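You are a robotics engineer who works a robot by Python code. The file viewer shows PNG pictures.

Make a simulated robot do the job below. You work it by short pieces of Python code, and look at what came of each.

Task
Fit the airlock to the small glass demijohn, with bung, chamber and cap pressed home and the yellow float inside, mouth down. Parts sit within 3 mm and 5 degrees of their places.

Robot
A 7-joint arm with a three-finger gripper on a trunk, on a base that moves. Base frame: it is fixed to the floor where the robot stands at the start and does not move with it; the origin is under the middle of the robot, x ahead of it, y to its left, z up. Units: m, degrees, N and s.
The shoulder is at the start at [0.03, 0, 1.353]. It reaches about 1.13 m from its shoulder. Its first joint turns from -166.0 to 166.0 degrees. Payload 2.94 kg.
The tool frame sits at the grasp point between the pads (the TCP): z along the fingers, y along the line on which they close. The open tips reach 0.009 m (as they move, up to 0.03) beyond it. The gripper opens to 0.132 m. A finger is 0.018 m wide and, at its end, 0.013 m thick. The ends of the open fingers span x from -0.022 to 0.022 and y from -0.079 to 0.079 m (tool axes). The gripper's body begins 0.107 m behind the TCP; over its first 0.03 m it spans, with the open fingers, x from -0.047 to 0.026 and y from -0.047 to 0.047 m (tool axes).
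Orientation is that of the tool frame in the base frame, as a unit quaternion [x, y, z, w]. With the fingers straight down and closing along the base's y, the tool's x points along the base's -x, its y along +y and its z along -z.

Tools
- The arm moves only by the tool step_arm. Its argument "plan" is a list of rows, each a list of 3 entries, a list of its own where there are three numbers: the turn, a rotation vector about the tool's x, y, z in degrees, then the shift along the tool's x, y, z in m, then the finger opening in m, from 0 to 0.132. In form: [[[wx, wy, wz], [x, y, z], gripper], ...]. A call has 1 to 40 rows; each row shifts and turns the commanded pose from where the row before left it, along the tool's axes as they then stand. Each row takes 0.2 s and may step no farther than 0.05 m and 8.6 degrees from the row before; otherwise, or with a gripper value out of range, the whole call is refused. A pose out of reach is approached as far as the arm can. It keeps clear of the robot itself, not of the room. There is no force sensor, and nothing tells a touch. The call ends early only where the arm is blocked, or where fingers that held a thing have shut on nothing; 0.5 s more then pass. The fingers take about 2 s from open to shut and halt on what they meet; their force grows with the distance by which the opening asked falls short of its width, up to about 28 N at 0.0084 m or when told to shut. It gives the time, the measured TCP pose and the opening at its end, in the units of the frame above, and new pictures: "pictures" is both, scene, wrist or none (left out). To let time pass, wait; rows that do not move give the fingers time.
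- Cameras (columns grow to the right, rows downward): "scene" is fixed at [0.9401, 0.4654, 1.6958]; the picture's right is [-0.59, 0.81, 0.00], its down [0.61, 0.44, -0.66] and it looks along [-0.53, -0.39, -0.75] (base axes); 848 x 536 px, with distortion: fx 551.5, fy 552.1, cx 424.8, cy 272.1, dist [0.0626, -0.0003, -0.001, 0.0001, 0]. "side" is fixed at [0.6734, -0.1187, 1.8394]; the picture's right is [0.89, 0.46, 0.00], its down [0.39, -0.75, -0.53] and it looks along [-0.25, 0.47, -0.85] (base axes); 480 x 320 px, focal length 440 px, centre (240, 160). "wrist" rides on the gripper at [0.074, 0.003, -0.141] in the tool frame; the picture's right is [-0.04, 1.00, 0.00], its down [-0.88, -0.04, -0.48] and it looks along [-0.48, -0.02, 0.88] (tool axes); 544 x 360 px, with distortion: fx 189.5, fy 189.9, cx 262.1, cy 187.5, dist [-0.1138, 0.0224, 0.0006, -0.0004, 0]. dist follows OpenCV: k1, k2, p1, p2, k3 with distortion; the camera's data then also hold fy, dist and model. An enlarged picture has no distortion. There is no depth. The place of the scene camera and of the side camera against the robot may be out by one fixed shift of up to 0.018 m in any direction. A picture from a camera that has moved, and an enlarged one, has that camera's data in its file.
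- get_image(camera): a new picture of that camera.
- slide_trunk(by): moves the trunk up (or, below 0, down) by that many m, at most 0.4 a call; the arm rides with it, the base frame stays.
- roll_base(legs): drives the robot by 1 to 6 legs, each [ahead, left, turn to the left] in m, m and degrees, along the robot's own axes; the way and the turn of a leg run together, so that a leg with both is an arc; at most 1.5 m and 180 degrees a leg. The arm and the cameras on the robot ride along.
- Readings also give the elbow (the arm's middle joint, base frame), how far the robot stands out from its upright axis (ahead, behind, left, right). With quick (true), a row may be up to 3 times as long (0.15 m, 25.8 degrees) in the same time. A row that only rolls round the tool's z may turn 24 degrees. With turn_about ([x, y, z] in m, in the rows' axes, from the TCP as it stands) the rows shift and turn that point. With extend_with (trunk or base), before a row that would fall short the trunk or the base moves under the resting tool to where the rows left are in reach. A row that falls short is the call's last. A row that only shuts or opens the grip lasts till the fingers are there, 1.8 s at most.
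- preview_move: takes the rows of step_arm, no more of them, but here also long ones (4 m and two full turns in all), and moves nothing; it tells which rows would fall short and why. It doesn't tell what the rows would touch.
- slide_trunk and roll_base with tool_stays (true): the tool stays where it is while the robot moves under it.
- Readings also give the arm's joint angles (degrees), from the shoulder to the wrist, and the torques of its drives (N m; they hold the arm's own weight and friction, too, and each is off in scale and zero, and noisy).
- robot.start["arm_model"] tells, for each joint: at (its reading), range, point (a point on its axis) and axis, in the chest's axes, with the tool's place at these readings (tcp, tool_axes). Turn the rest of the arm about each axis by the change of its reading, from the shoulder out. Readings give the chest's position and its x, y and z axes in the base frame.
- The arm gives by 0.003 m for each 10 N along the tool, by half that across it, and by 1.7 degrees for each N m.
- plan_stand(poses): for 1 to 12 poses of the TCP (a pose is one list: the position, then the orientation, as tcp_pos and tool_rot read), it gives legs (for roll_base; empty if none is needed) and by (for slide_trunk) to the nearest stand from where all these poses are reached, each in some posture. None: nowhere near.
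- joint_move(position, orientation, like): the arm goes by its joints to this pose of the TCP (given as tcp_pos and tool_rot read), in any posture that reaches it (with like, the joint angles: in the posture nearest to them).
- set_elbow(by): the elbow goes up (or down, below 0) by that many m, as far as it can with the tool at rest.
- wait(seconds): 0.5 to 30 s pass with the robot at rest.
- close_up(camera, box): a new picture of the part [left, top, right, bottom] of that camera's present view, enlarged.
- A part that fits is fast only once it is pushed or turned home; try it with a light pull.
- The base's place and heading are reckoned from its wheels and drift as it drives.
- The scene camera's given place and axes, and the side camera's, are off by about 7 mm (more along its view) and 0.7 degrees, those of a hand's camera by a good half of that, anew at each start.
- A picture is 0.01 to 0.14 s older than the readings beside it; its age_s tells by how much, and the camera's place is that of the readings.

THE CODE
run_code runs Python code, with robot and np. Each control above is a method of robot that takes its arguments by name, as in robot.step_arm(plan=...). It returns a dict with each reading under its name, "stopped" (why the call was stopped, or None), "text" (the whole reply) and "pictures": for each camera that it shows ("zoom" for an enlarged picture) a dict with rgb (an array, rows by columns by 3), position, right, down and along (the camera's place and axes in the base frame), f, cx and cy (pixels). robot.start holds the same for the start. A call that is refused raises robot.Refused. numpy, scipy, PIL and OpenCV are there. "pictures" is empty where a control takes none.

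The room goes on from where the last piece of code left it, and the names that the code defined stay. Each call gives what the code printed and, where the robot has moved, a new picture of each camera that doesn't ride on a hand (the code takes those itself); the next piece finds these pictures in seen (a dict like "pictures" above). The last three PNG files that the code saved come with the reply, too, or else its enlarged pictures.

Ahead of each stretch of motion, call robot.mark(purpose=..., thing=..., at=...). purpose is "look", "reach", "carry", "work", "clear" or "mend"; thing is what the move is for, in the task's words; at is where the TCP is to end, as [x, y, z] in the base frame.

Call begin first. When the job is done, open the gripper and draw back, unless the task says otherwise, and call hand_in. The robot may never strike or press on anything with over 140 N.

Request:
begin()

```text
The code runs in /workdir/runs/start0.
time: 0.0
tcp_pos: [0.5256, -0.119, 1.3421]
tool_rot: [0.0, 1.0, 0.0, -0.001]
finger_gap: 0.1321
joint angles: [13.8, -1.9, 25.0, 94.2, 0.0, 62.6, -13.8]
joint torques: [0.51, -15.37, -18.53, -8.73, 0.18, 0.05, 0.11]
elbow: [0.1449, -0.0293, 1.7659]
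trunk travel left (down, up): [-0.416, 0.124]
robot x, y, heading: [0.0005, -0.0026, -0.1]
stands out: [0.581, 0.27, 0.283, 0.27]
chest position: [0.0048, 0.0005, 1.3508]
chest axes: [[1.0, 0.0, -0.0036], [0.0, 1.0, -0.0002], [0.0036, 0.0002, 1.0]]
at 0 s; pictures: scene, side
```

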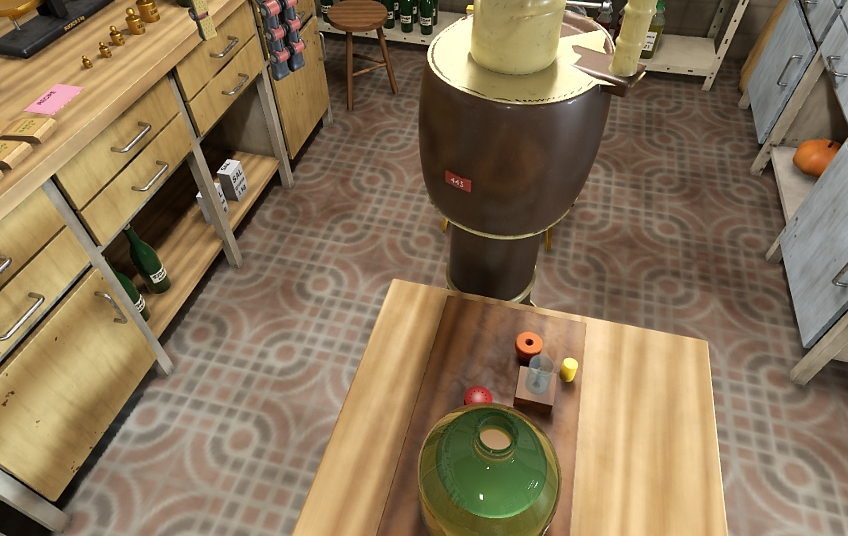

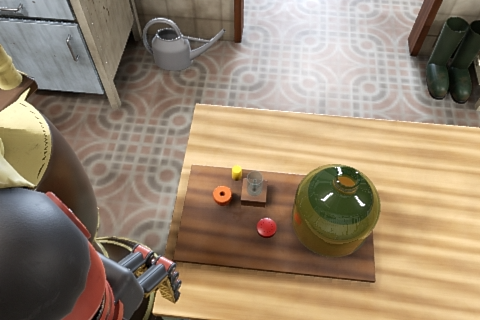

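```python
from PIL import Image
import cv2
print(robot.start.keys())
print(robot.start['text'])
print(robot.start['arm_model'])
for k,p in robot.start['pictures'].items():
    print(k,{a:b for a,b in p.items() if a!='rgb'})
def save(p,n): Image.fromarray(p['rgb']).save(n)
z1=robot.close_up(camera='scene',box=[450,320,600,420]); z1=z1['pictures']['zoom']; save(z1,'z1.png')
z2=robot.close_up(camera='side',box=[200,155,300,245]); z2=z2['pictures']['zoom']; save(z2,'z2.png')
for p in (z1,z2): print(p['rgb'].shape,{a:b for a,b in p.items() if a!='rgb'})
w=robot.get_image(camera='wrist')['pictures']['wrist']; save(w,'w.png');print({a:b for a,b in w.items() if a!='rgb'})
```

```text
dict_keys(['stopped', 'text', 'time', 'tcp_pos', 'tool_rot', 'finger_gap', 'joint angles', 'joint torques', 'elbow', 'trunk travel left (down, up)', 'robot x, y, heading', 'stands out', 'chest position', 'chest axes', 'pictures', 'arm_model'])
time: 0.0
tcp_pos: [0.5256, -0.119, 1.3421]
tool_rot: [0.0, 1.0, 0.0, -0.001]
finger_gap: 0.1321
joint angles: [13.8, -1.9, 25.0, 94.2, 0.0, 62.6, -13.8]
joint torques: [0.51, -15.37, -18.53, -8.73, 0.18, 0.05, 0.11]
elbow: [0.1449, -0.0293, 1.7659]
trunk travel left (down, up): [-0.416, 0.124]
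robot x, y, heading: [0.0005, -0.0026, -0.1]
stands out: [0.581, 0.27, 0.283, 0.27]
chest position: [0.0048, 0.0005, 1.3508]
chest axes: [[1.0, 0.0, -0.0036], [0.0, 1.0, -0.0002], [0.0036, 0.0002, 1.0]]
{'at': [13.81, -1.9, 24.97, 94.23, 0.03, 62.55, -13.82], 'range': [[-164.0, 164.0], [-84.0, 118.0], [-26.0, 95.0], [2.0, 147.0], [-164.0, 164.0], [-115.0, 115.0], [-172.0, 172.0]], 'point': [[0.0257, -0.0002, -0.1768], [0.0251, -0.0003, 0.0012], [0.0171, 0.0014, 0.2246], [0.1386, -0.0286, 0.4145], [0.2712, -0.0612, 0.3913], [0.5139, -0.1207, 0.2634], [0.5143, -0.1207, 0.1934]], 'axis': [[0.0036, 0.0002, -1.0], [0.2386, 0.9711, 0.0011], [0.2386, 0.9711, 0.0011], [0.2386, 0.9711, 0.0011], [0.8646, -0.2119, -0.4556], [0.2389, 0.9711, 0.0016], [0.0062, 0.0001, -1.0]], 'slides': [False, False, False, False, False, False, False], 'tcp': [0.5155, -0.1207, -0.0046], 'tool_axes': [[-1.0, 0.0, -0.0062], [0.0, 1.0, 0.0001], [0.0062, 0.0001, -1.0]]}
scene {'position': array([0.9401, 0.4654, 1.6958]), 'right': array([-0.5886,  0.8085,  0.    ]), 'down': array([ 0.6063,  0.4414, -0.6615]), 'along': array([-0.5348, -0.3893, -0.75  ]), 'f': 551.5, 'cx': 424.8, 'cy': 272.1, 'fy': 552.1, 'dist': array([ 0.0626, -0.0003, -0.001 ,  0.0001,  0.    ]), 'model': 'radial', 'age_s': 0.081}
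wrist {'position': array([ 0.4509, -0.1179,  1.4841]), 'right': array([ 4.52e-02,  9.99e-01, -5.00e-04]), 'down': array([ 0.8788, -0.0395,  0.4756]), 'along': array([ 0.475 , -0.0219, -0.8797]), 'f': 189.5, 'cx': 262.1, 'cy': 187.5, 'fy': 189.9, 'dist': array([-0.1138,  0.0224,  0.0006, -0.0004,  0.    ]), 'model': 'radial', 'age_s': 0.034}
side {'position': array([ 0.6734, -0.1187,  1.8394]), 'right': array([0.886 , 0.4636, 0.    ]), 'down': array([ 0.3931, -0.7513, -0.53  ]), 'along': array([-0.2457,  0.4696, -0.848 ]), 'f': 439.6, 'cx': 240.0, 'cy': 160.0, 'age_s': 0.099}
(540, 848, 3) {'position': array([0.9401, 0.4654, 1.6958]), 'right': array([-0.5886,  0.8085,  0.    ]), 'down': array([ 0.6063,  0.4414, -0.6615]), 'along': array([-0.5348, -0.3893, -0.75  ]), 'f': 2990.0, 'cx': -116.0, 'cy': -258.3, 'age_s': 0.081}
(320, 480, 3) {'position': array([ 0.6734, -0.1187,  1.8394]), 'right': array([0.886 , 0.4636, 0.    ]), 'down': array([ 0.3931, -0.7513, -0.53  ]), 'along': array([-0.2457,  0.4696, -0.848 ]), 'f': 1563.0, 'cx': 204.4, 'cy': 17.8, 'age_s': 0.099}
{'position': array([ 0.4509, -0.1179,  1.4841]), 'right': array([ 4.52e-02,  9.99e-01, -5.00e-04]), 'down': array([ 0.8788, -0.0395,  0.4756]), 'along': array([ 0.475 , -0.0219, -0.8797]), 'f': 189.5, 'cx': 262.1, 'cy': 187.5, 'fy': 189.9, 'dist': array([-0.1138,  0.0224,  0.0006, -0.0004,  0.    ]), 'model': 'radial', 'age_s': 0.034}
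at 0 s; pictures: z1.png, z2.png, w.png
```

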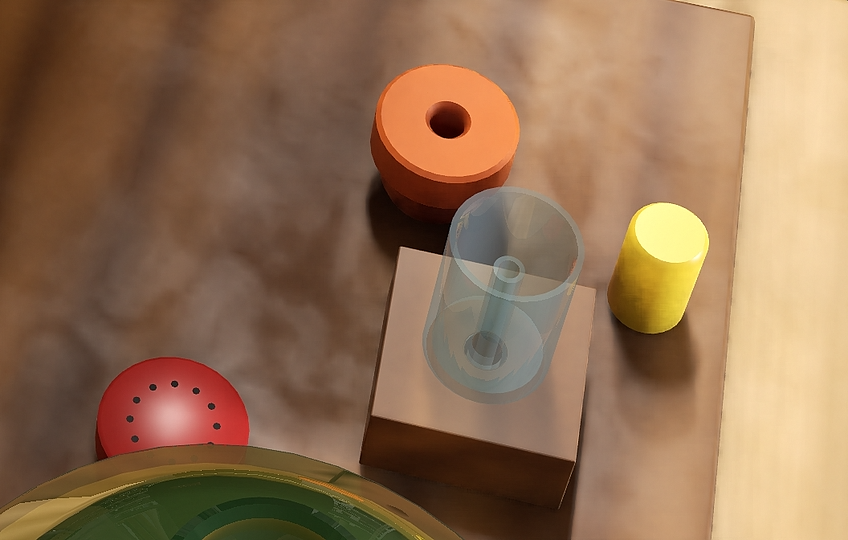

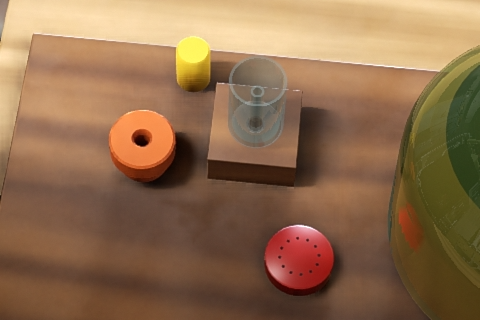

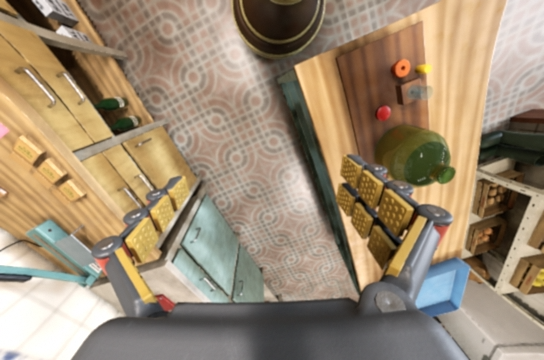

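```python
def zoom(cam,box,n=None,scale=1):
    p=robot.close_up(camera=cam,box=box)['pictures']['zoom']
    if n:
        im=Image.fromarray(p['rgb'])
        if scale!=1: im=im.resize((int(im.width*scale),int(im.height*scale)),Image.BICUBIC)
        im.save(n)
    return p
def info(p): print(p['rgb'].shape,{a:b for a,b in p.items() if a!='rgb'})
n1=zoom('scene',[425,395,566,484],'a.png'); info(n1)
n2=zoom('side',[306,150,386,203],'b.png',2); info(n2)
n3=zoom('wrist',[350,50,490,200],'c.png',2); info(n3)
```

```text
(540, 848, 3) {'position': array([0.9401, 0.4654, 1.6958]), 'right': array([-0.5886,  0.8085,  0.    ]), 'down': array([ 0.6063,  0.4414, -0.6615]), 'along': array([-0.5348, -0.3893, -0.75  ]), 'f': 3338.9, 'cx': -1.1, 'cy': -735.2, 'age_s': 0.081}
(320, 480, 3) {'position': array([ 0.6734, -0.1187,  1.8394]), 'right': array([0.886 , 0.4636, 0.    ]), 'down': array([ 0.3931, -0.7513, -0.53  ]), 'along': array([-0.2457,  0.4696, -0.848 ]), 'f': 2637.6, 'cx': -396.0, 'cy': 61.0, 'age_s': 0.099}
(358, 544, 3) {'position': array([ 0.4509, -0.1179,  1.4841]), 'right': array([ 4.52e-02,  9.99e-01, -5.00e-04]), 'down': array([ 0.8788, -0.0395,  0.4756]), 'along': array([ 0.475 , -0.0219, -0.8797]), 'f': 387.4, 'cx': -93.5, 'cy': 329.3, 'age_s': 0.034}
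at 0 s; pictures: a.png, b.png, c.png
```

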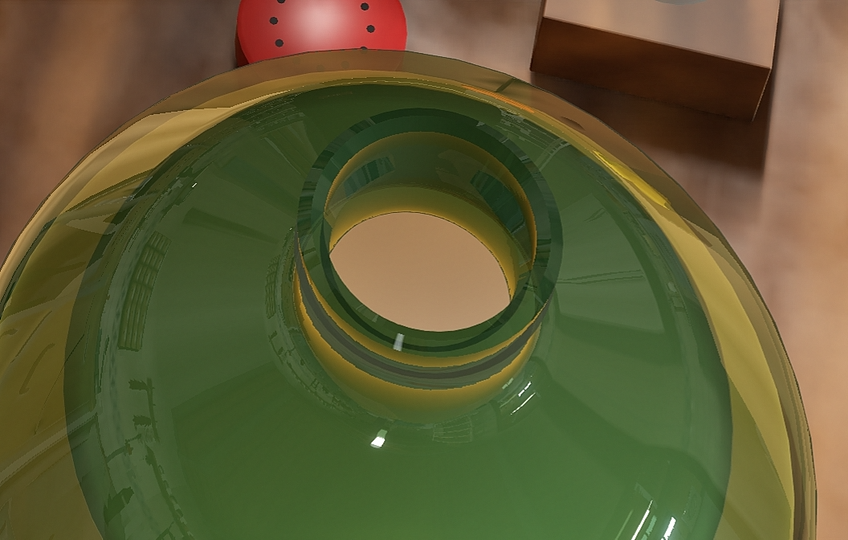

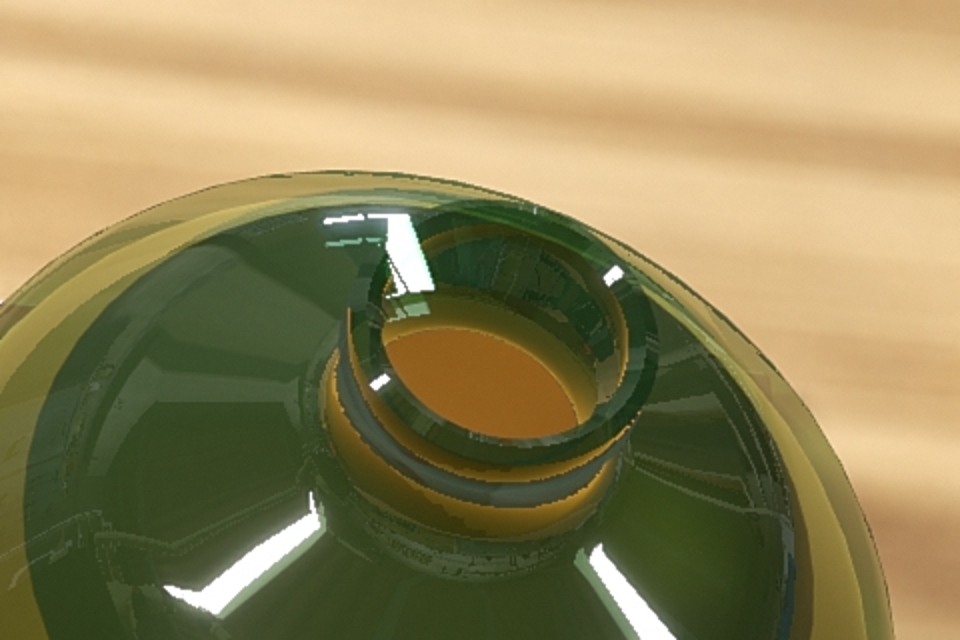

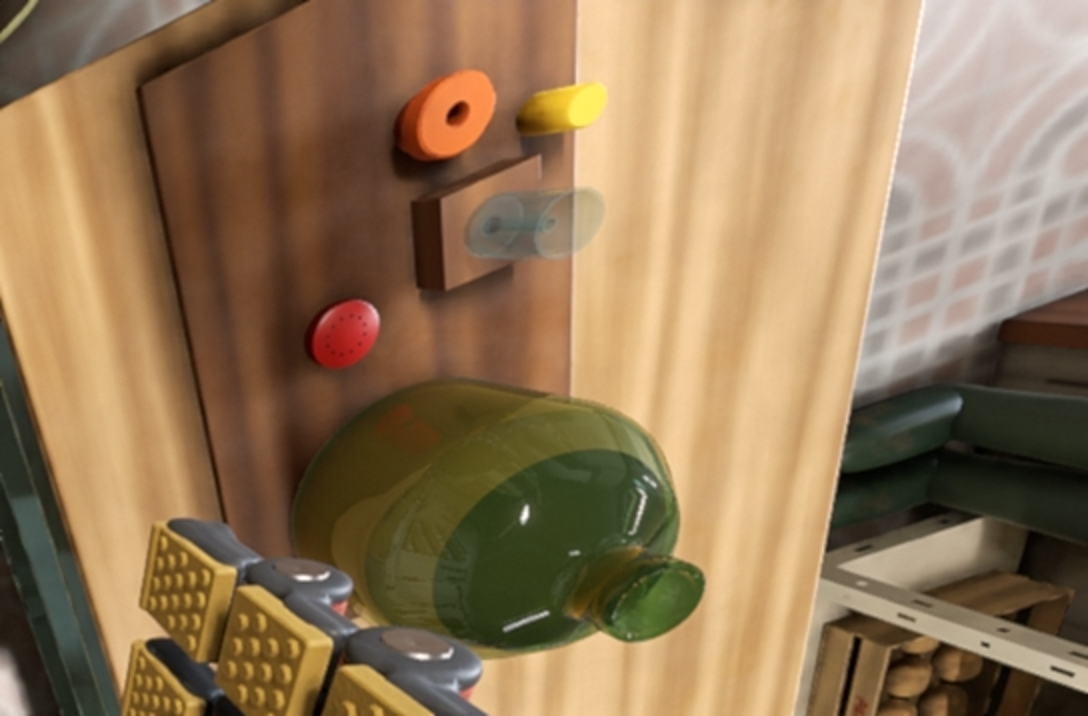

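```python
from scipy.spatial.transform import Rotation as Rot
from scipy.optimize import least_squares
np.set_printoptions(precision=4,suppress=True,linewidth=150)
def camR(p):
    M=np.array([p['right'],p['down'],p['along']]).T
    u,s,vt=np.linalg.svd(M); return u@vt
def Kof(p): return np.array([[p['f'],0,p['cx']],[0,p.get('fy',p['f']),p['cy']],[0,0,1.]])
def ray(p,uv):
    d=np.array(p.get('dist',np.zeros(5)),float)
    x=cv2.undistortPointsIter(np.array([[uv]],float),Kof(p),d,None,None,(3,100,1e-10))[0,0]
    v=camR(p)@np.array([x[0],x[1],1]); return np.array(p['position']),v/np.linalg.norm(v)
def proj(p,X):
    X=np.atleast_2d(np.array(X,float)); c=(X-p['position'])@camR(p)
    d=np.array(p.get('dist',np.zeros(5)),float)
    return cv2.projectPoints(c,np.zeros(3),np.zeros(3),Kof(p),d)[0][:,0]
def tri(obs):
    A=np.zeros((3,3));b=np.zeros(3);rs=[ray(p,uv) for p,uv in obs]
    for o,v in rs:
        M=np.eye(3)-np.outer(v,v);A+=M;b+=M@o
    X=np.linalg.solve(A,b)
    return X,[np.round(1000*((X-o)-v*((X-o)@v)),1) for o,v in rs]
def onz(p,uv,z):
    o,v=ray(p,uv); return o+v*(z-o[2])/v[2]
F={'bung':[(z1,(448,120)),(z2,(142,138)),(n3,(229,56))],
'float':[(z1,(671,232)),(z2,(193,49)),(n3,(293.5,52.5))],
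'cham':[(z1,(516,244)),(z2,(258,78)),(n3,(285.5,111.5))],
'tube':[(z1,(508,269)),(z2,(257.5,92)),(n3,(274,111.5))],
'cap':[(z1,(174,418)),(z2,(299,256)),(n3,(173,166.5))],
'neck':[(n1,(431,229)),(n2,(252.5,164)),(n3,(327.5,301))],
'blk1':[(z1,(400,247)),(z2,(207,159)),(n3,(220,98))],
'blk2':[(z1,(595,288)),(z2,(216.5,83)),(n3,(271,77.5))],
'blk3':[(z1,(576,461)),(z2,(302,90))],
'blk4':[(z1,(370,415)),(z2,(297,167)),(n3,(222,145))],
'blk4b':[(z1,(360,462)),(z2,(294,186)),(n3,(209,143.5))],
'mat':[(z1,(753,16)),(z2,(33,34))]}
for k,o in F.items():
    print(k,*tri(o)); print('    2cam',*tri(o[:2]))
```

```text
bung [0.4013 0.2929 0.898 ] [array([ 4. ,  0.1, -2.7]), array([-6.4, -4.9, -0.3]), array([2.4, 4.8, 3.1])]
    2cam [0.4086 0.294  0.912 ] [array([ 2.6, -1.6, -1.4]), array([-2.6,  1.6,  1.4])]
float [0.4007 0.3693 0.9017] [array([ 4.5, -0.2, -3.1]), array([-6.1, -4.5, -0.6]), array([1.5, 4.7, 3.7])]
    2cam [0.4074 0.3693 0.9156] [array([ 2.7, -1.7, -1.6]), array([-2.7,  1.7,  1.6])]
cham [0.4643 0.3419 0.953 ] [array([ 3.4,  0.5, -2.3]), array([-5.1, -4.8, -1.3]), array([1.7, 4.2, 3.6])]
    2cam [0.47   0.3422 0.9658] [array([ 1.8, -1.1, -1. ]), array([-1.8,  1.1,  1. ])]
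tube [0.4641 0.341  0.9374] [array([ 4.2,  0.1, -2.7]), array([-6. , -4.4, -0.9]), array([1.8, 4.3, 3.6])]
    2cam [0.47   0.3413 0.9506] [array([ 2.6, -1.6, -1.4]), array([-2.6,  1.6,  1.4])]
cap [0.5304 0.2735 0.8752] [array([ 4. ,  0.2, -2.1]), array([-6. , -5. , -1.2]), array([1.9, 4.9, 3.3])]
    2cam [0.5355 0.275  0.8895] [array([ 2.5, -1.4, -1. ]), array([-2.5,  1.4,  1. ])]
neck [0.658  0.3629 1.0777] [array([ 3.5,  0.5, -1.7]), array([-4.4, -3.2, -2. ]), array([1. , 2.7, 3.7])]
    2cam [0.6606 0.3627 1.0873] [array([ 2. , -1.1, -0.7]), array([-2. ,  1.1,  0.7])]
blk1 [0.4464 0.3024 0.8903] [array([ 3.9,  0.3, -2.4]), array([-6.1, -5. , -0.8]), array([2.2, 4.7, 3.3])]
    2cam [0.4529 0.3033 0.9044] [array([ 2.4, -1.4, -1.2]), array([-2.4,  1.4,  1.2])]
blk2 [0.4257 0.3581 0.8924] [array([ 4.1, -0.2, -2.7]), array([-5.7, -3.8, -0.5]), array([1.6, 4. , 3.1])]
    2cam [0.4315 0.3583 0.9048] [array([ 2.6, -1.6, -1.5]), array([-2.6,  1.6,  1.5])]
blk3 [0.4861 0.3805 0.9045] [array([ 2.4, -1.5, -1.3]), array([-2.4,  1.5,  1.3])]
    2cam [0.4861 0.3805 0.9045] [array([ 2.4, -1.5, -1.3]), array([-2.4,  1.5,  1.3])]
blk4 [0.5033 0.3242 0.8911] [array([ 4.1,  0.3, -2.3]), array([-6. , -5.3, -1.5]), array([1.9, 4.9, 3.8])]
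    2cam [0.5091 0.325  0.9061] [array([ 2.4, -1.4, -1.1]), array([-2.4,  1.4,  1.1])]
blk4b [0.503  0.3246 0.8625] [array([ 3.9,  0.2, -2.1]), array([-5.9, -4.5, -1.1]), array([2. , 4.3, 3.2])]
    2cam [0.5084 0.3251 0.8764] [array([ 2.4, -1.4, -1.1]), array([-2.4,  1.4,  1.1])]
mat [0.2868 0.3485 0.8754] [array([ 3. , -2. , -2.2]), array([-3. ,  2. ,  2.2])]
    2cam [0.2868 0.3485 0.8754] [array([ 3. , -2. , -2.2]), array([-3. ,  2. ,  2.2])]
at 0 s; pictures: none, as the robot has not moved
```

```python
g1=zoom('side',[90,235,210,315],'a.png',2); info(g1)
g2=zoom('wrist',[70,90,470,355],'b.png',2); info(g2)
s2=zoom('side',[200,160,280,213],'c.png',2); info(s2)
```

```text
(320, 480, 3) {'position': array([ 0.6734, -0.1187,  1.8394]), 'right': array([0.886 , 0.4636, 0.    ]), 'down': array([ 0.3931, -0.7513, -0.53  ]), 'along': array([-0.2457,  0.4696, -0.848 ]), 'f': 1758.4, 'cx': 600.0, 'cy': -300.0, 'age_s': 0.099}
(358, 544, 3) {'position': array([ 0.4509, -0.1179,  1.4841]), 'right': array([ 0.0452,  0.999 , -0.0005]), 'down': array([ 0.8788, -0.0395,  0.4756]), 'along': array([ 0.475 , -0.0219, -0.8797]), 'f': 220.4, 'cx': 260.7, 'cy': 131.7, 'age_s': 0.034}
(320, 480, 3) {'position': array([ 0.6734, -0.1187,  1.8394]), 'right': array([0.886 , 0.4636, 0.    ]), 'down': array([ 0.3931, -0.7513, -0.53  ]), 'along': array([-0.2457,  0.4696, -0.848 ]), 'f': 2637.6, 'cx': 240.0, 'cy': 1.0, 'age_s': 0.099}
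at 0 s; pictures: a.png, b.png, c.png
```

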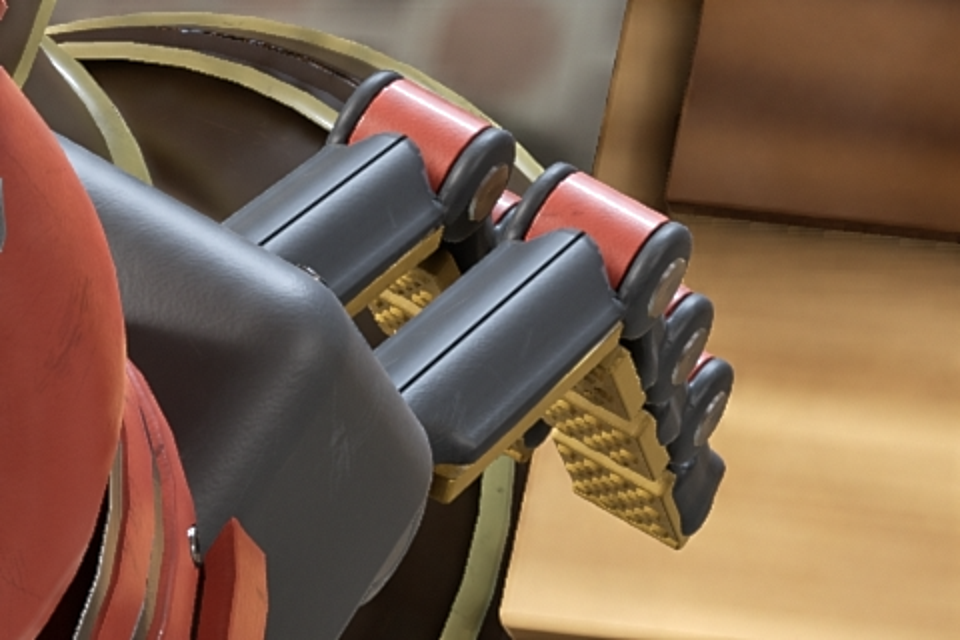

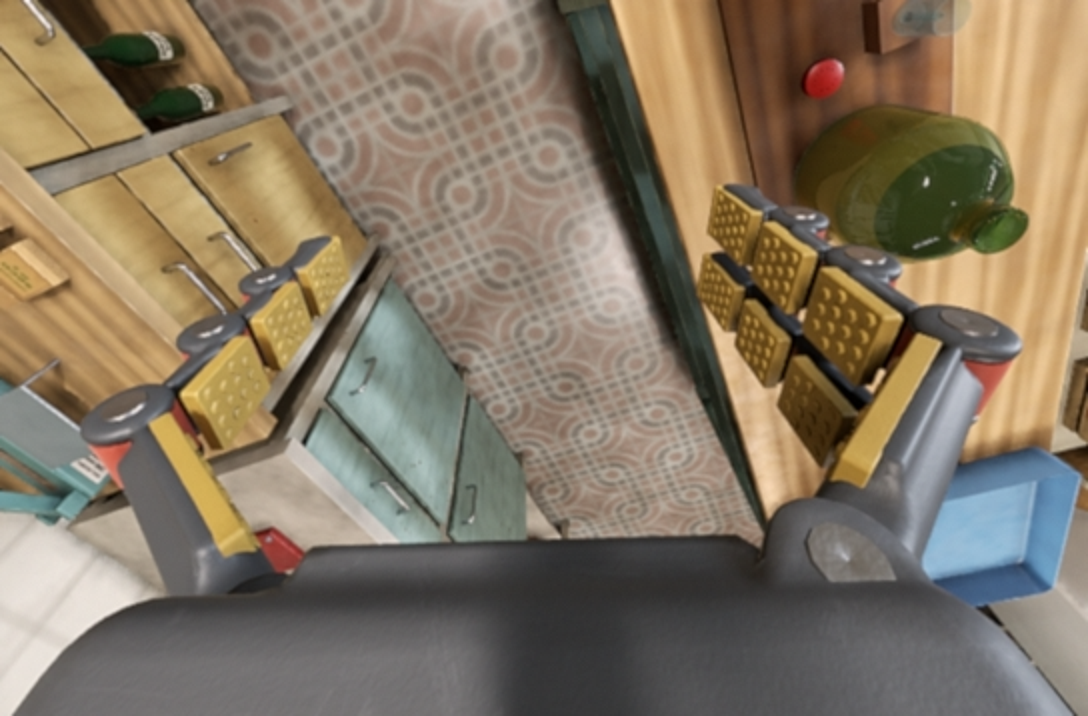

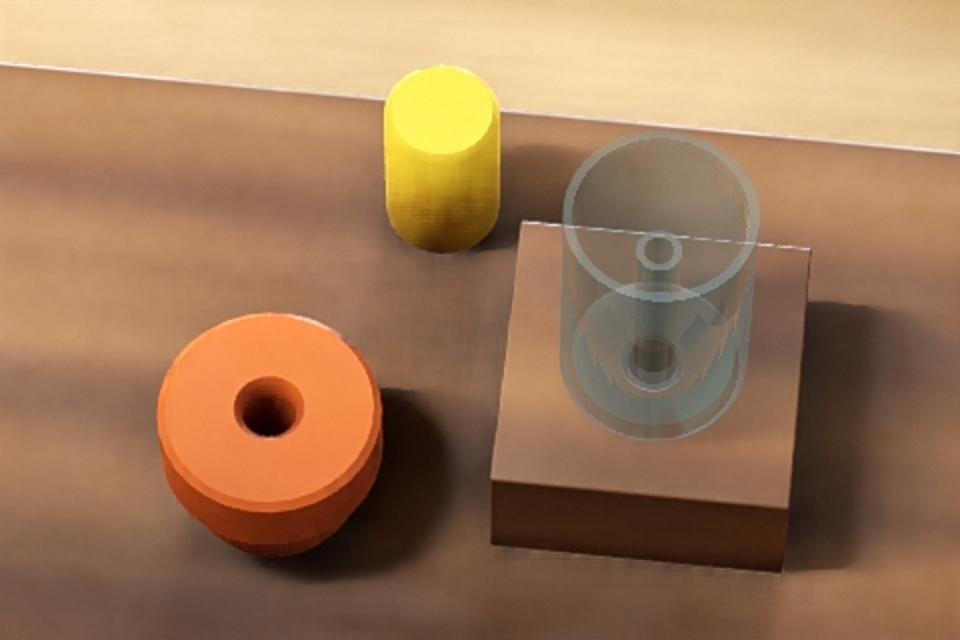

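```python
S=robot.start
def pose(r): return np.array(r['tcp_pos'],float),Rot.from_quat(r['tool_rot'])
P0,R0=pose(S)
tp=np.array([[.022,.066,.009],[.004,.066,.009],[-.004,.066,.009],[-.022,.066,.009],[.009,-.066,.009],[-.009,-.066,.009]])
print(proj(g2,P0+R0.apply(tp))*2)
print(proj(g1,P0+R0.apply(tp))*2)
def Rdown(yaw): return Rot.from_euler('z',yaw,degrees=True)*Rot.from_quat([0,1,0,0])
cmd={'p':P0.copy(),'R':R0,'g':0.132}
def bez(pts,t):
    pts=[np.array(p,float) for p in pts]
    while len(pts)>1: pts=[(1-t)*a+t*b for a,b in zip(pts[:-1],pts[1:])]
    return pts[0]
def mkrows(poses,start=None):
    p,R=(cmd['p'],cmd['R']) if start is None else start
    rows=[]
    for q,Q,g in poses:
        rows.append([[float(x) for x in (R.inv()*Q).as_rotvec(degrees=True)],[float(x) for x in R.inv().apply(q-p)],float(g)])
        p,R=q,Q
    return rows
def path(to,R=None,g=None,via=(),v=0.2,nmin=2):
    R=cmd['R'] if R is None else R; g=cmd['g'] if g is None else g
    pts=[cmd['p'],*via,to]; ts=np.linspace(0,1,400); C=np.array([bez(pts,t) for t in ts])
    s=np.r_[0,np.cumsum(np.linalg.norm(np.diff(C,axis=0),axis=1))]; L=s[-1]
    rv=(cmd['R'].inv()*R).as_rotvec()
    n=max(nmin,int(np.ceil(1.33*L/(v*0.2))),int(np.ceil(1.33*np.degrees(np.linalg.norm(rv))/7)))
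    u=(np.arange(n)+.5)/n; w=np.minimum(1,np.minimum(u,1-u)/0.25); f=np.cumsum(w)/w.sum()
    out=[]
    for a in f:
        q=bez(pts,np.interp(a*L,s,ts)) if L>1e-9 else np.array(to,float)
        out.append((q,cmd['R']*Rot.from_rotvec(rv*a),g))
    out[-1]=(np.array(to,float),R,g)
    return out
def show(r):
    p,R=pose(r)
    print('t',r['time'],'stopped',r['stopped'],'tcp',p,'err mm',np.round(1000*(p-cmd['p']),1),'rot err',np.round((R*cmd['R'].inv()).as_rotvec(degrees=True),2),'gap',r['finger_gap'])
    print('   q',r['joint angles'],'tau',r['joint torques'],'chest',r['chest position'])
def run(poses,pictures='none'):
    global last
    r=robot.step_arm(plan=mkrows(poses),pictures=pictures)
    cmd.update(p=poses[-1][0].copy(),R=poses[-1][1],g=poses[-1][2]); last=r; show(r)
    if r['stopped']: print(r['text'])
    return r
YAW=30
ps=[(np.array(p),Rdown(YAW),0.07) for p in [(0.403,0.293,1.02),(0.403,0.293,0.91),(0.403,0.293,1.1),(0.66,0.363,1.17),(0.66,0.363,1.1),(0.66,0.363,1.26),(0.533,0.274,1.1),(0.533,0.274,0.89),(0.404,0.369,0.92)]]
print(robot.preview_move(plan=mkrows(ps))['text'])
```

```text
[[711.0482 184.3303]
 [703.3554 230.6619]
 [700.1875 249.7414]
 [693.5579 289.6699]
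 [350.9565 232.9636]
 [361.4195 274.4775]]
[[ 359.0757  466.4803]
 [ 464.3942  526.0554]
 [ 511.8018  552.8722]
 [ 619.8466  613.9895]
 [-166.4397 1465.5345]
 [ -50.5864 1544.2391]]
every row is in reach
at 0 s; pictures: scene, side
```

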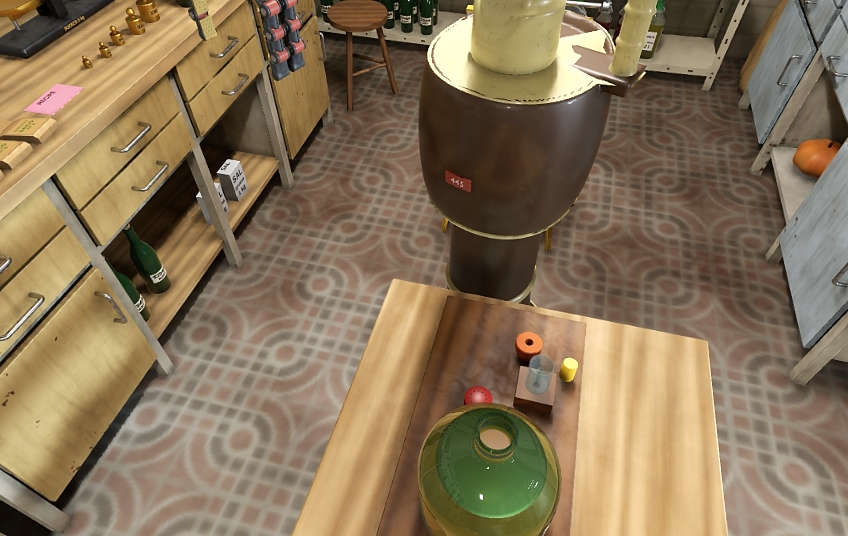

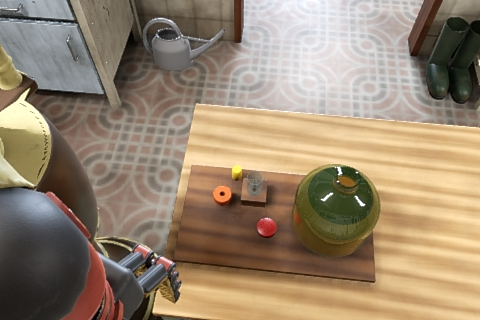

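```python
ref={}
ref['scA']=zoom('scene',[460,326,601,415]); ref['scN']=n1
ref['sdA']=s2; ref['sdN']=n2; ref['sdC']=zoom('side',[225,195,305,248])
ref['w0A']=zoom('wrist',[365,55,455,125]); ref['w0N']=zoom('wrist',[390,135,480,195]); ref['w0G']=g2; ref['sdG']=g1
ref['w0R']=zoom('wrist',[320,145,410,215]); ref['w0L']=zoom('wrist',[120,165,210,235])
ref['sc']=robot.start['pictures']['scene']; ref['sd']=robot.start['pictures']['side']
robot.mark(purpose='reach',thing='bung',at=[0.398,0.291,0.91])
r=run(path((0.398,0.291,1.0),Rdown(YAW),0.075,via=[(0.41,0.27,1.22)],v=0.24),'wrist')
w1=r['pictures']['wrist']; Image.fromarray(w1['rgb']).resize((1088,720),Image.BICUBIC).save('a.png')
```

```text
t 4.7 stopped None tcp [0.3947 0.289  1.0014] err mm [-3.3 -2.   1.4] rot err [-0.19 -0.17 -0.34] gap 0.0753
   q [-38.4, 14.5, 46.3, 97.9, -0.6, 21.0, 9.2] tau [-0.22, -18.41, -17.53, -4.54, -0.01, 0.0, 0.08] chest [0.005, 0.0052, 1.3515]
at 5 s; pictures: scene, side, a.png
```

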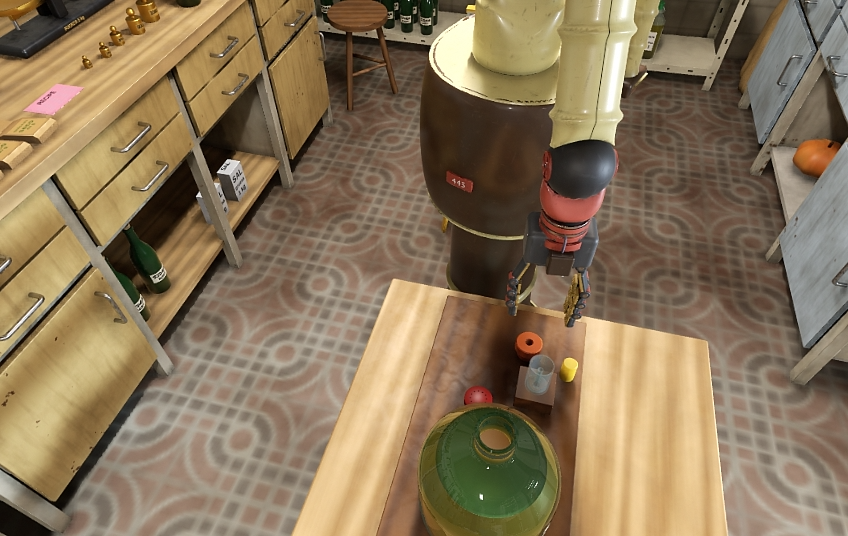

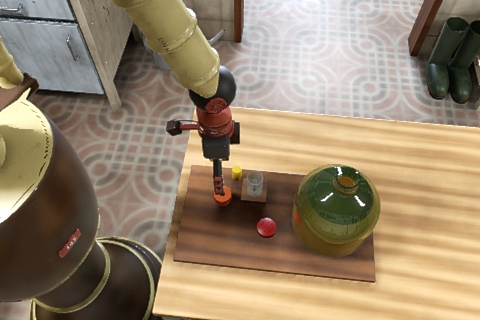

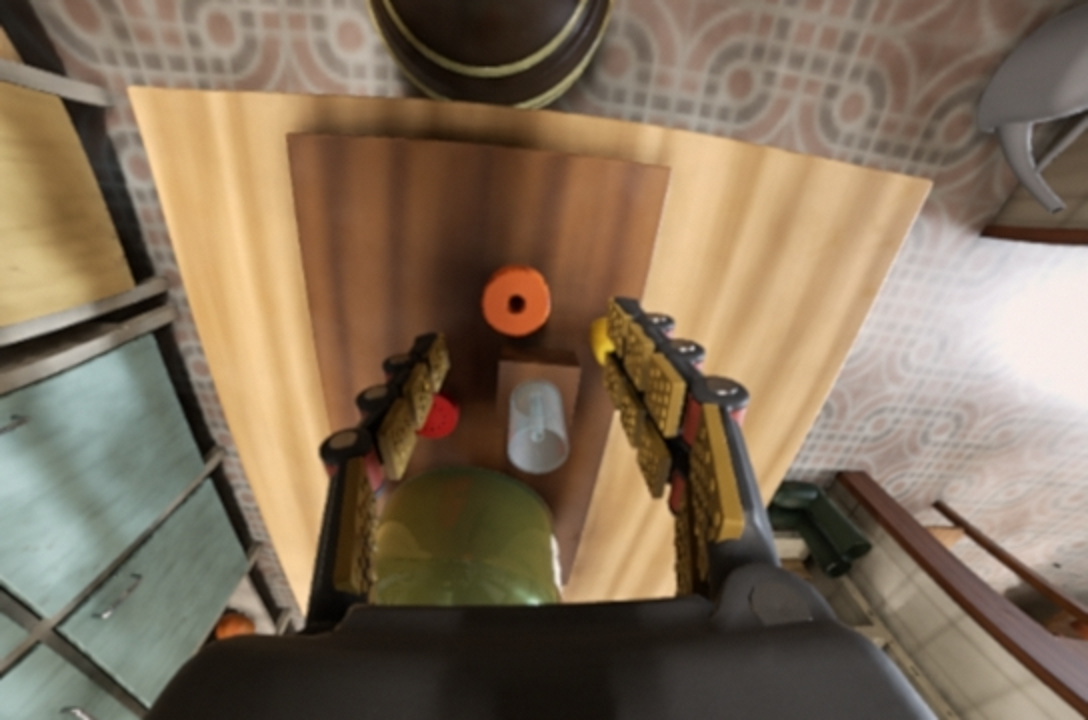

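```python
r1=r
ref['w1A']=zoom('wrist',[205,125,325,205],'a.png',2); info(ref['w1A'])
ref['w1B']=zoom('wrist',[200,165,320,245],'b.png',2); info(ref['w1B'])
ref['sc1G']=zoom('scene',[478,250,619,339],'c.png',1.5); info(ref['sc1G'])
ref['sd1G']=zoom('side',[180,153,260,206]); ref['w1']=w1
```

```text
(358, 544, 3) {'position': array([0.3297, 0.2554, 1.1416]), 'right': array([-0.4584,  0.8888, -0.004 ]), 'down': array([0.7799, 0.4044, 0.4776]), 'along': array([ 0.4262,  0.2158, -0.8785]), 'f': 830.5, 'cx': 258.5, 'cy': 280.8, 'age_s': 0.051}
(358, 544, 3) {'position': array([0.3297, 0.2554, 1.1416]), 'right': array([-0.4584,  0.8888, -0.004 ]), 'down': array([0.7799, 0.4044, 0.4776]), 'along': array([ 0.4262,  0.2158, -0.8785]), 'f': 833.5, 'cx': 281.4, 'cy': 100.2, 'age_s': 0.051}
(540, 848, 3) {'position': array([0.9401, 0.4654, 1.6958]), 'right': array([-0.5886,  0.8085,  0.    ]), 'down': array([ 0.6063,  0.4414, -0.6615]), 'along': array([-0.5348, -0.3893, -0.75  ]), 'f': 3350.4, 'cx': -322.8, 'cy': 134.0, 'age_s': 0.098}
at 5 s; pictures: a.png, b.png, c.png
```

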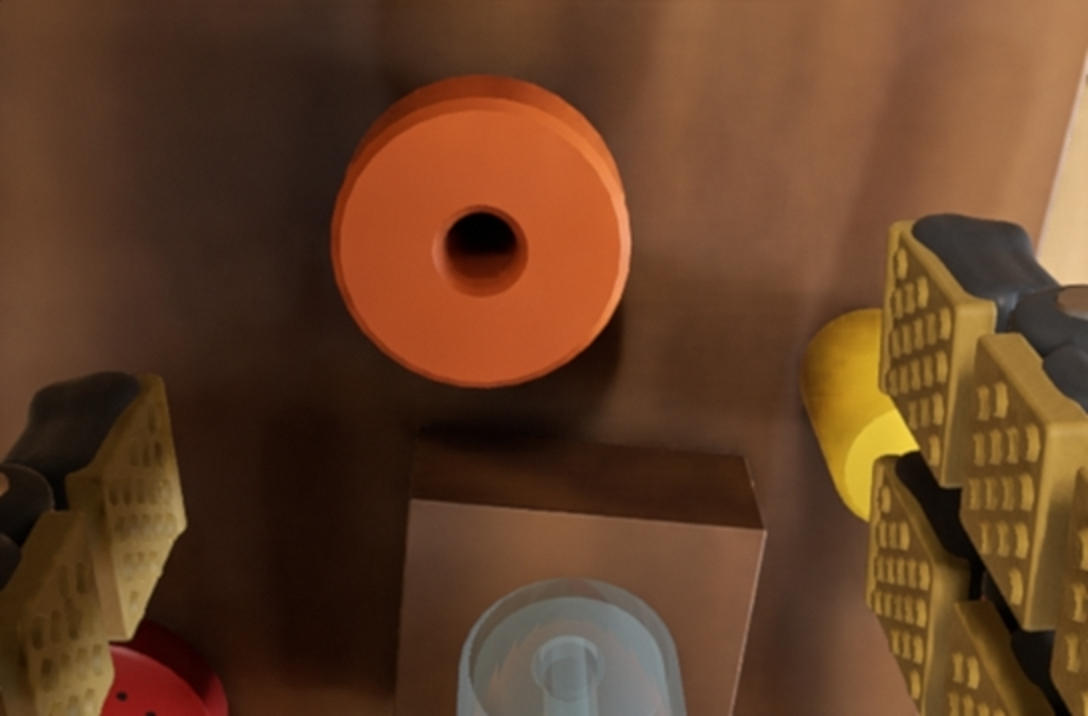

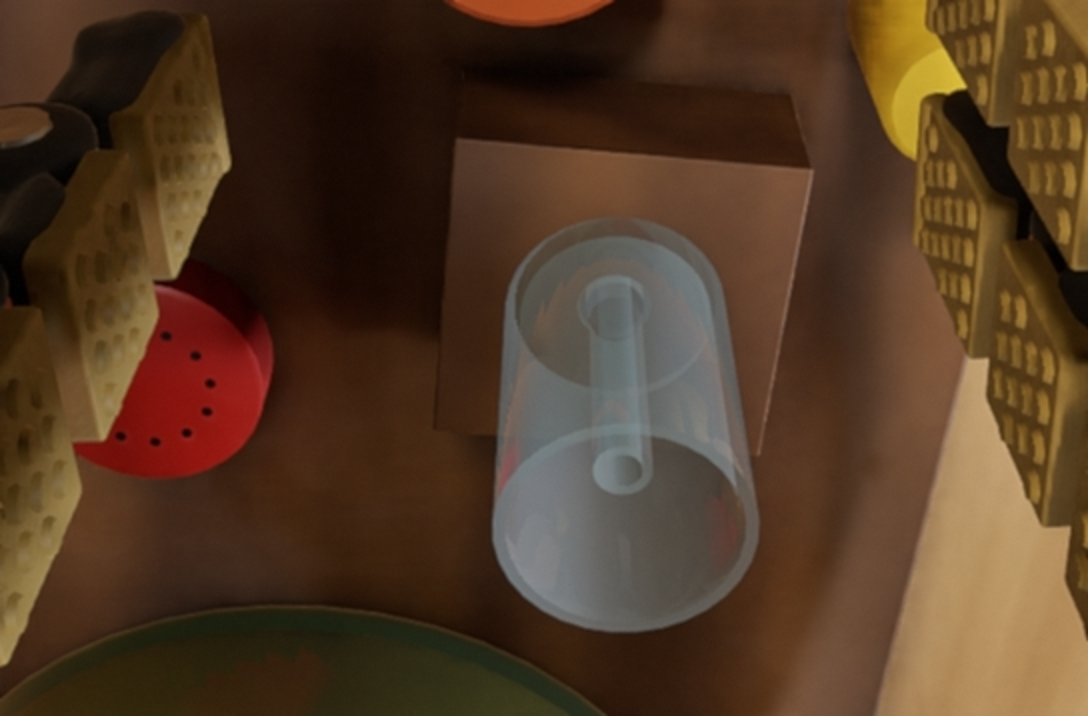

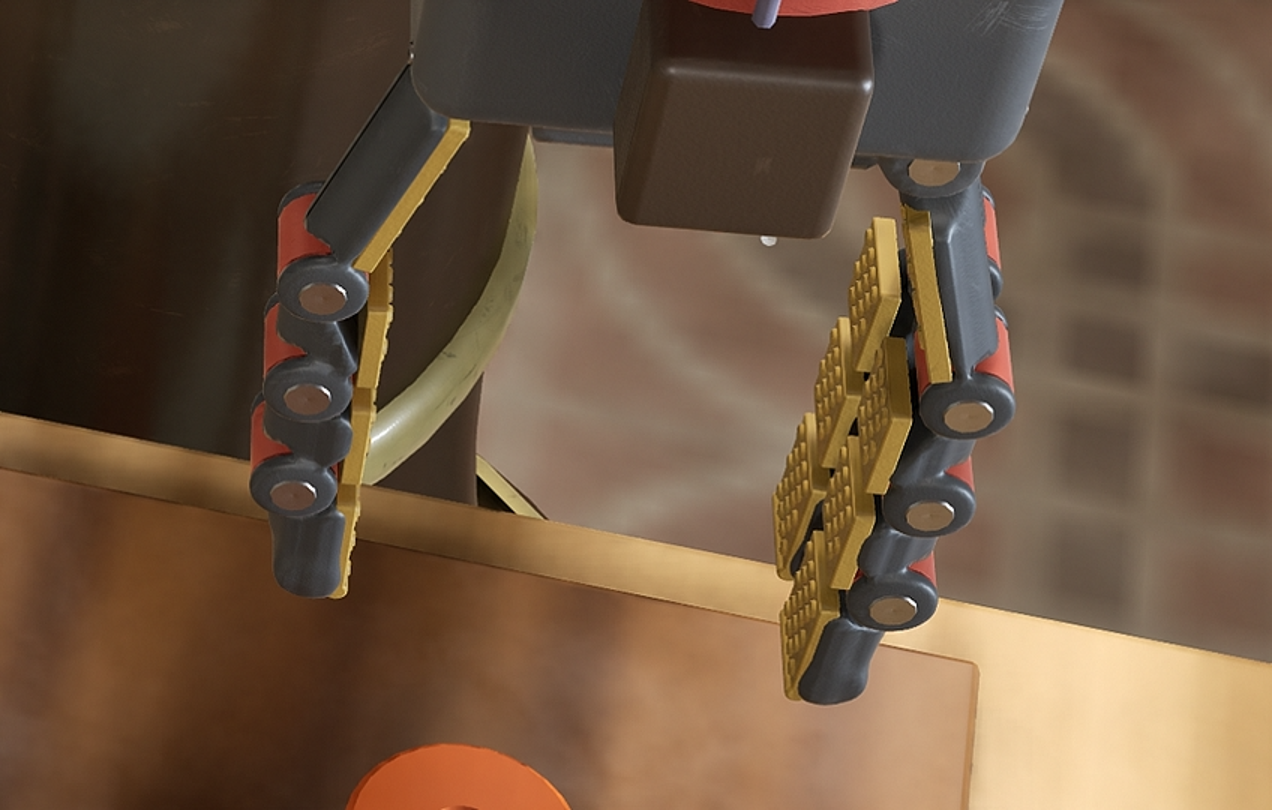

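```python
SZ={'scene':(848,536),'side':(480,320),'wrist':(544,360)}
def zat(cam,uv,k=6,n=None,scale=1):
    W,H=SZ[cam]; w,h=W/k,H/k
    l=min(max(uv[0]-w/2,0),W-w); t=min(max(uv[1]-h/2,0),H-h)
    return zoom(cam,[int(l),int(t),int(l+w),int(t+h)],n,scale)
cands=[('wrist',w1,'matA',(144,66.5)),('wrist',w1,'matB',(335,84)),('wrist',w1,'tabA',(64,43)),('wrist',w1,'tabB',(466,91)),
('scene',ref['sc'],'matA',(448,295)),('scene',ref['sc'],'matB',(586,322)),('scene',ref['sc'],'tabA',(393,278)),('scene',ref['sc'],'tabB',(708,340)),
('side',ref['sd'],'matA',(174,260)),('side',ref['sd'],'matB',(191,165)),('side',ref['sd'],'matC',(375,281)),('side',ref['sd'],'tabB',(196,103))]
tiles=[];cz=[]
for cam,p,nm,uv in cands:
    z=zat(cam,uv); o,v=ray(p,uv); c=np.round(proj(z,o+v)[0]).astype(int)
    im=Image.fromarray(z['rgb']).crop((c[0]-50,c[1]-50,c[0]+50,c[1]+50)).resize((300,300),Image.BICUBIC)
    tiles.append(np.array(im)); cz.append((cam,nm,z,c-50))
Image.fromarray(np.vstack([np.hstack(tiles[i:i+4]) for i in (0,4,8)])).save('a.png')
Image.fromarray(ref['w0A']['rgb']).resize((1088,716),Image.BICUBIC).save('b.png')
Image.fromarray(ref['sd1G']['rgb']).resize((960,640),Image.BICUBIC).save('c.png')
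```

```text
at 5 s; pictures: a.png, b.png, c.png
```

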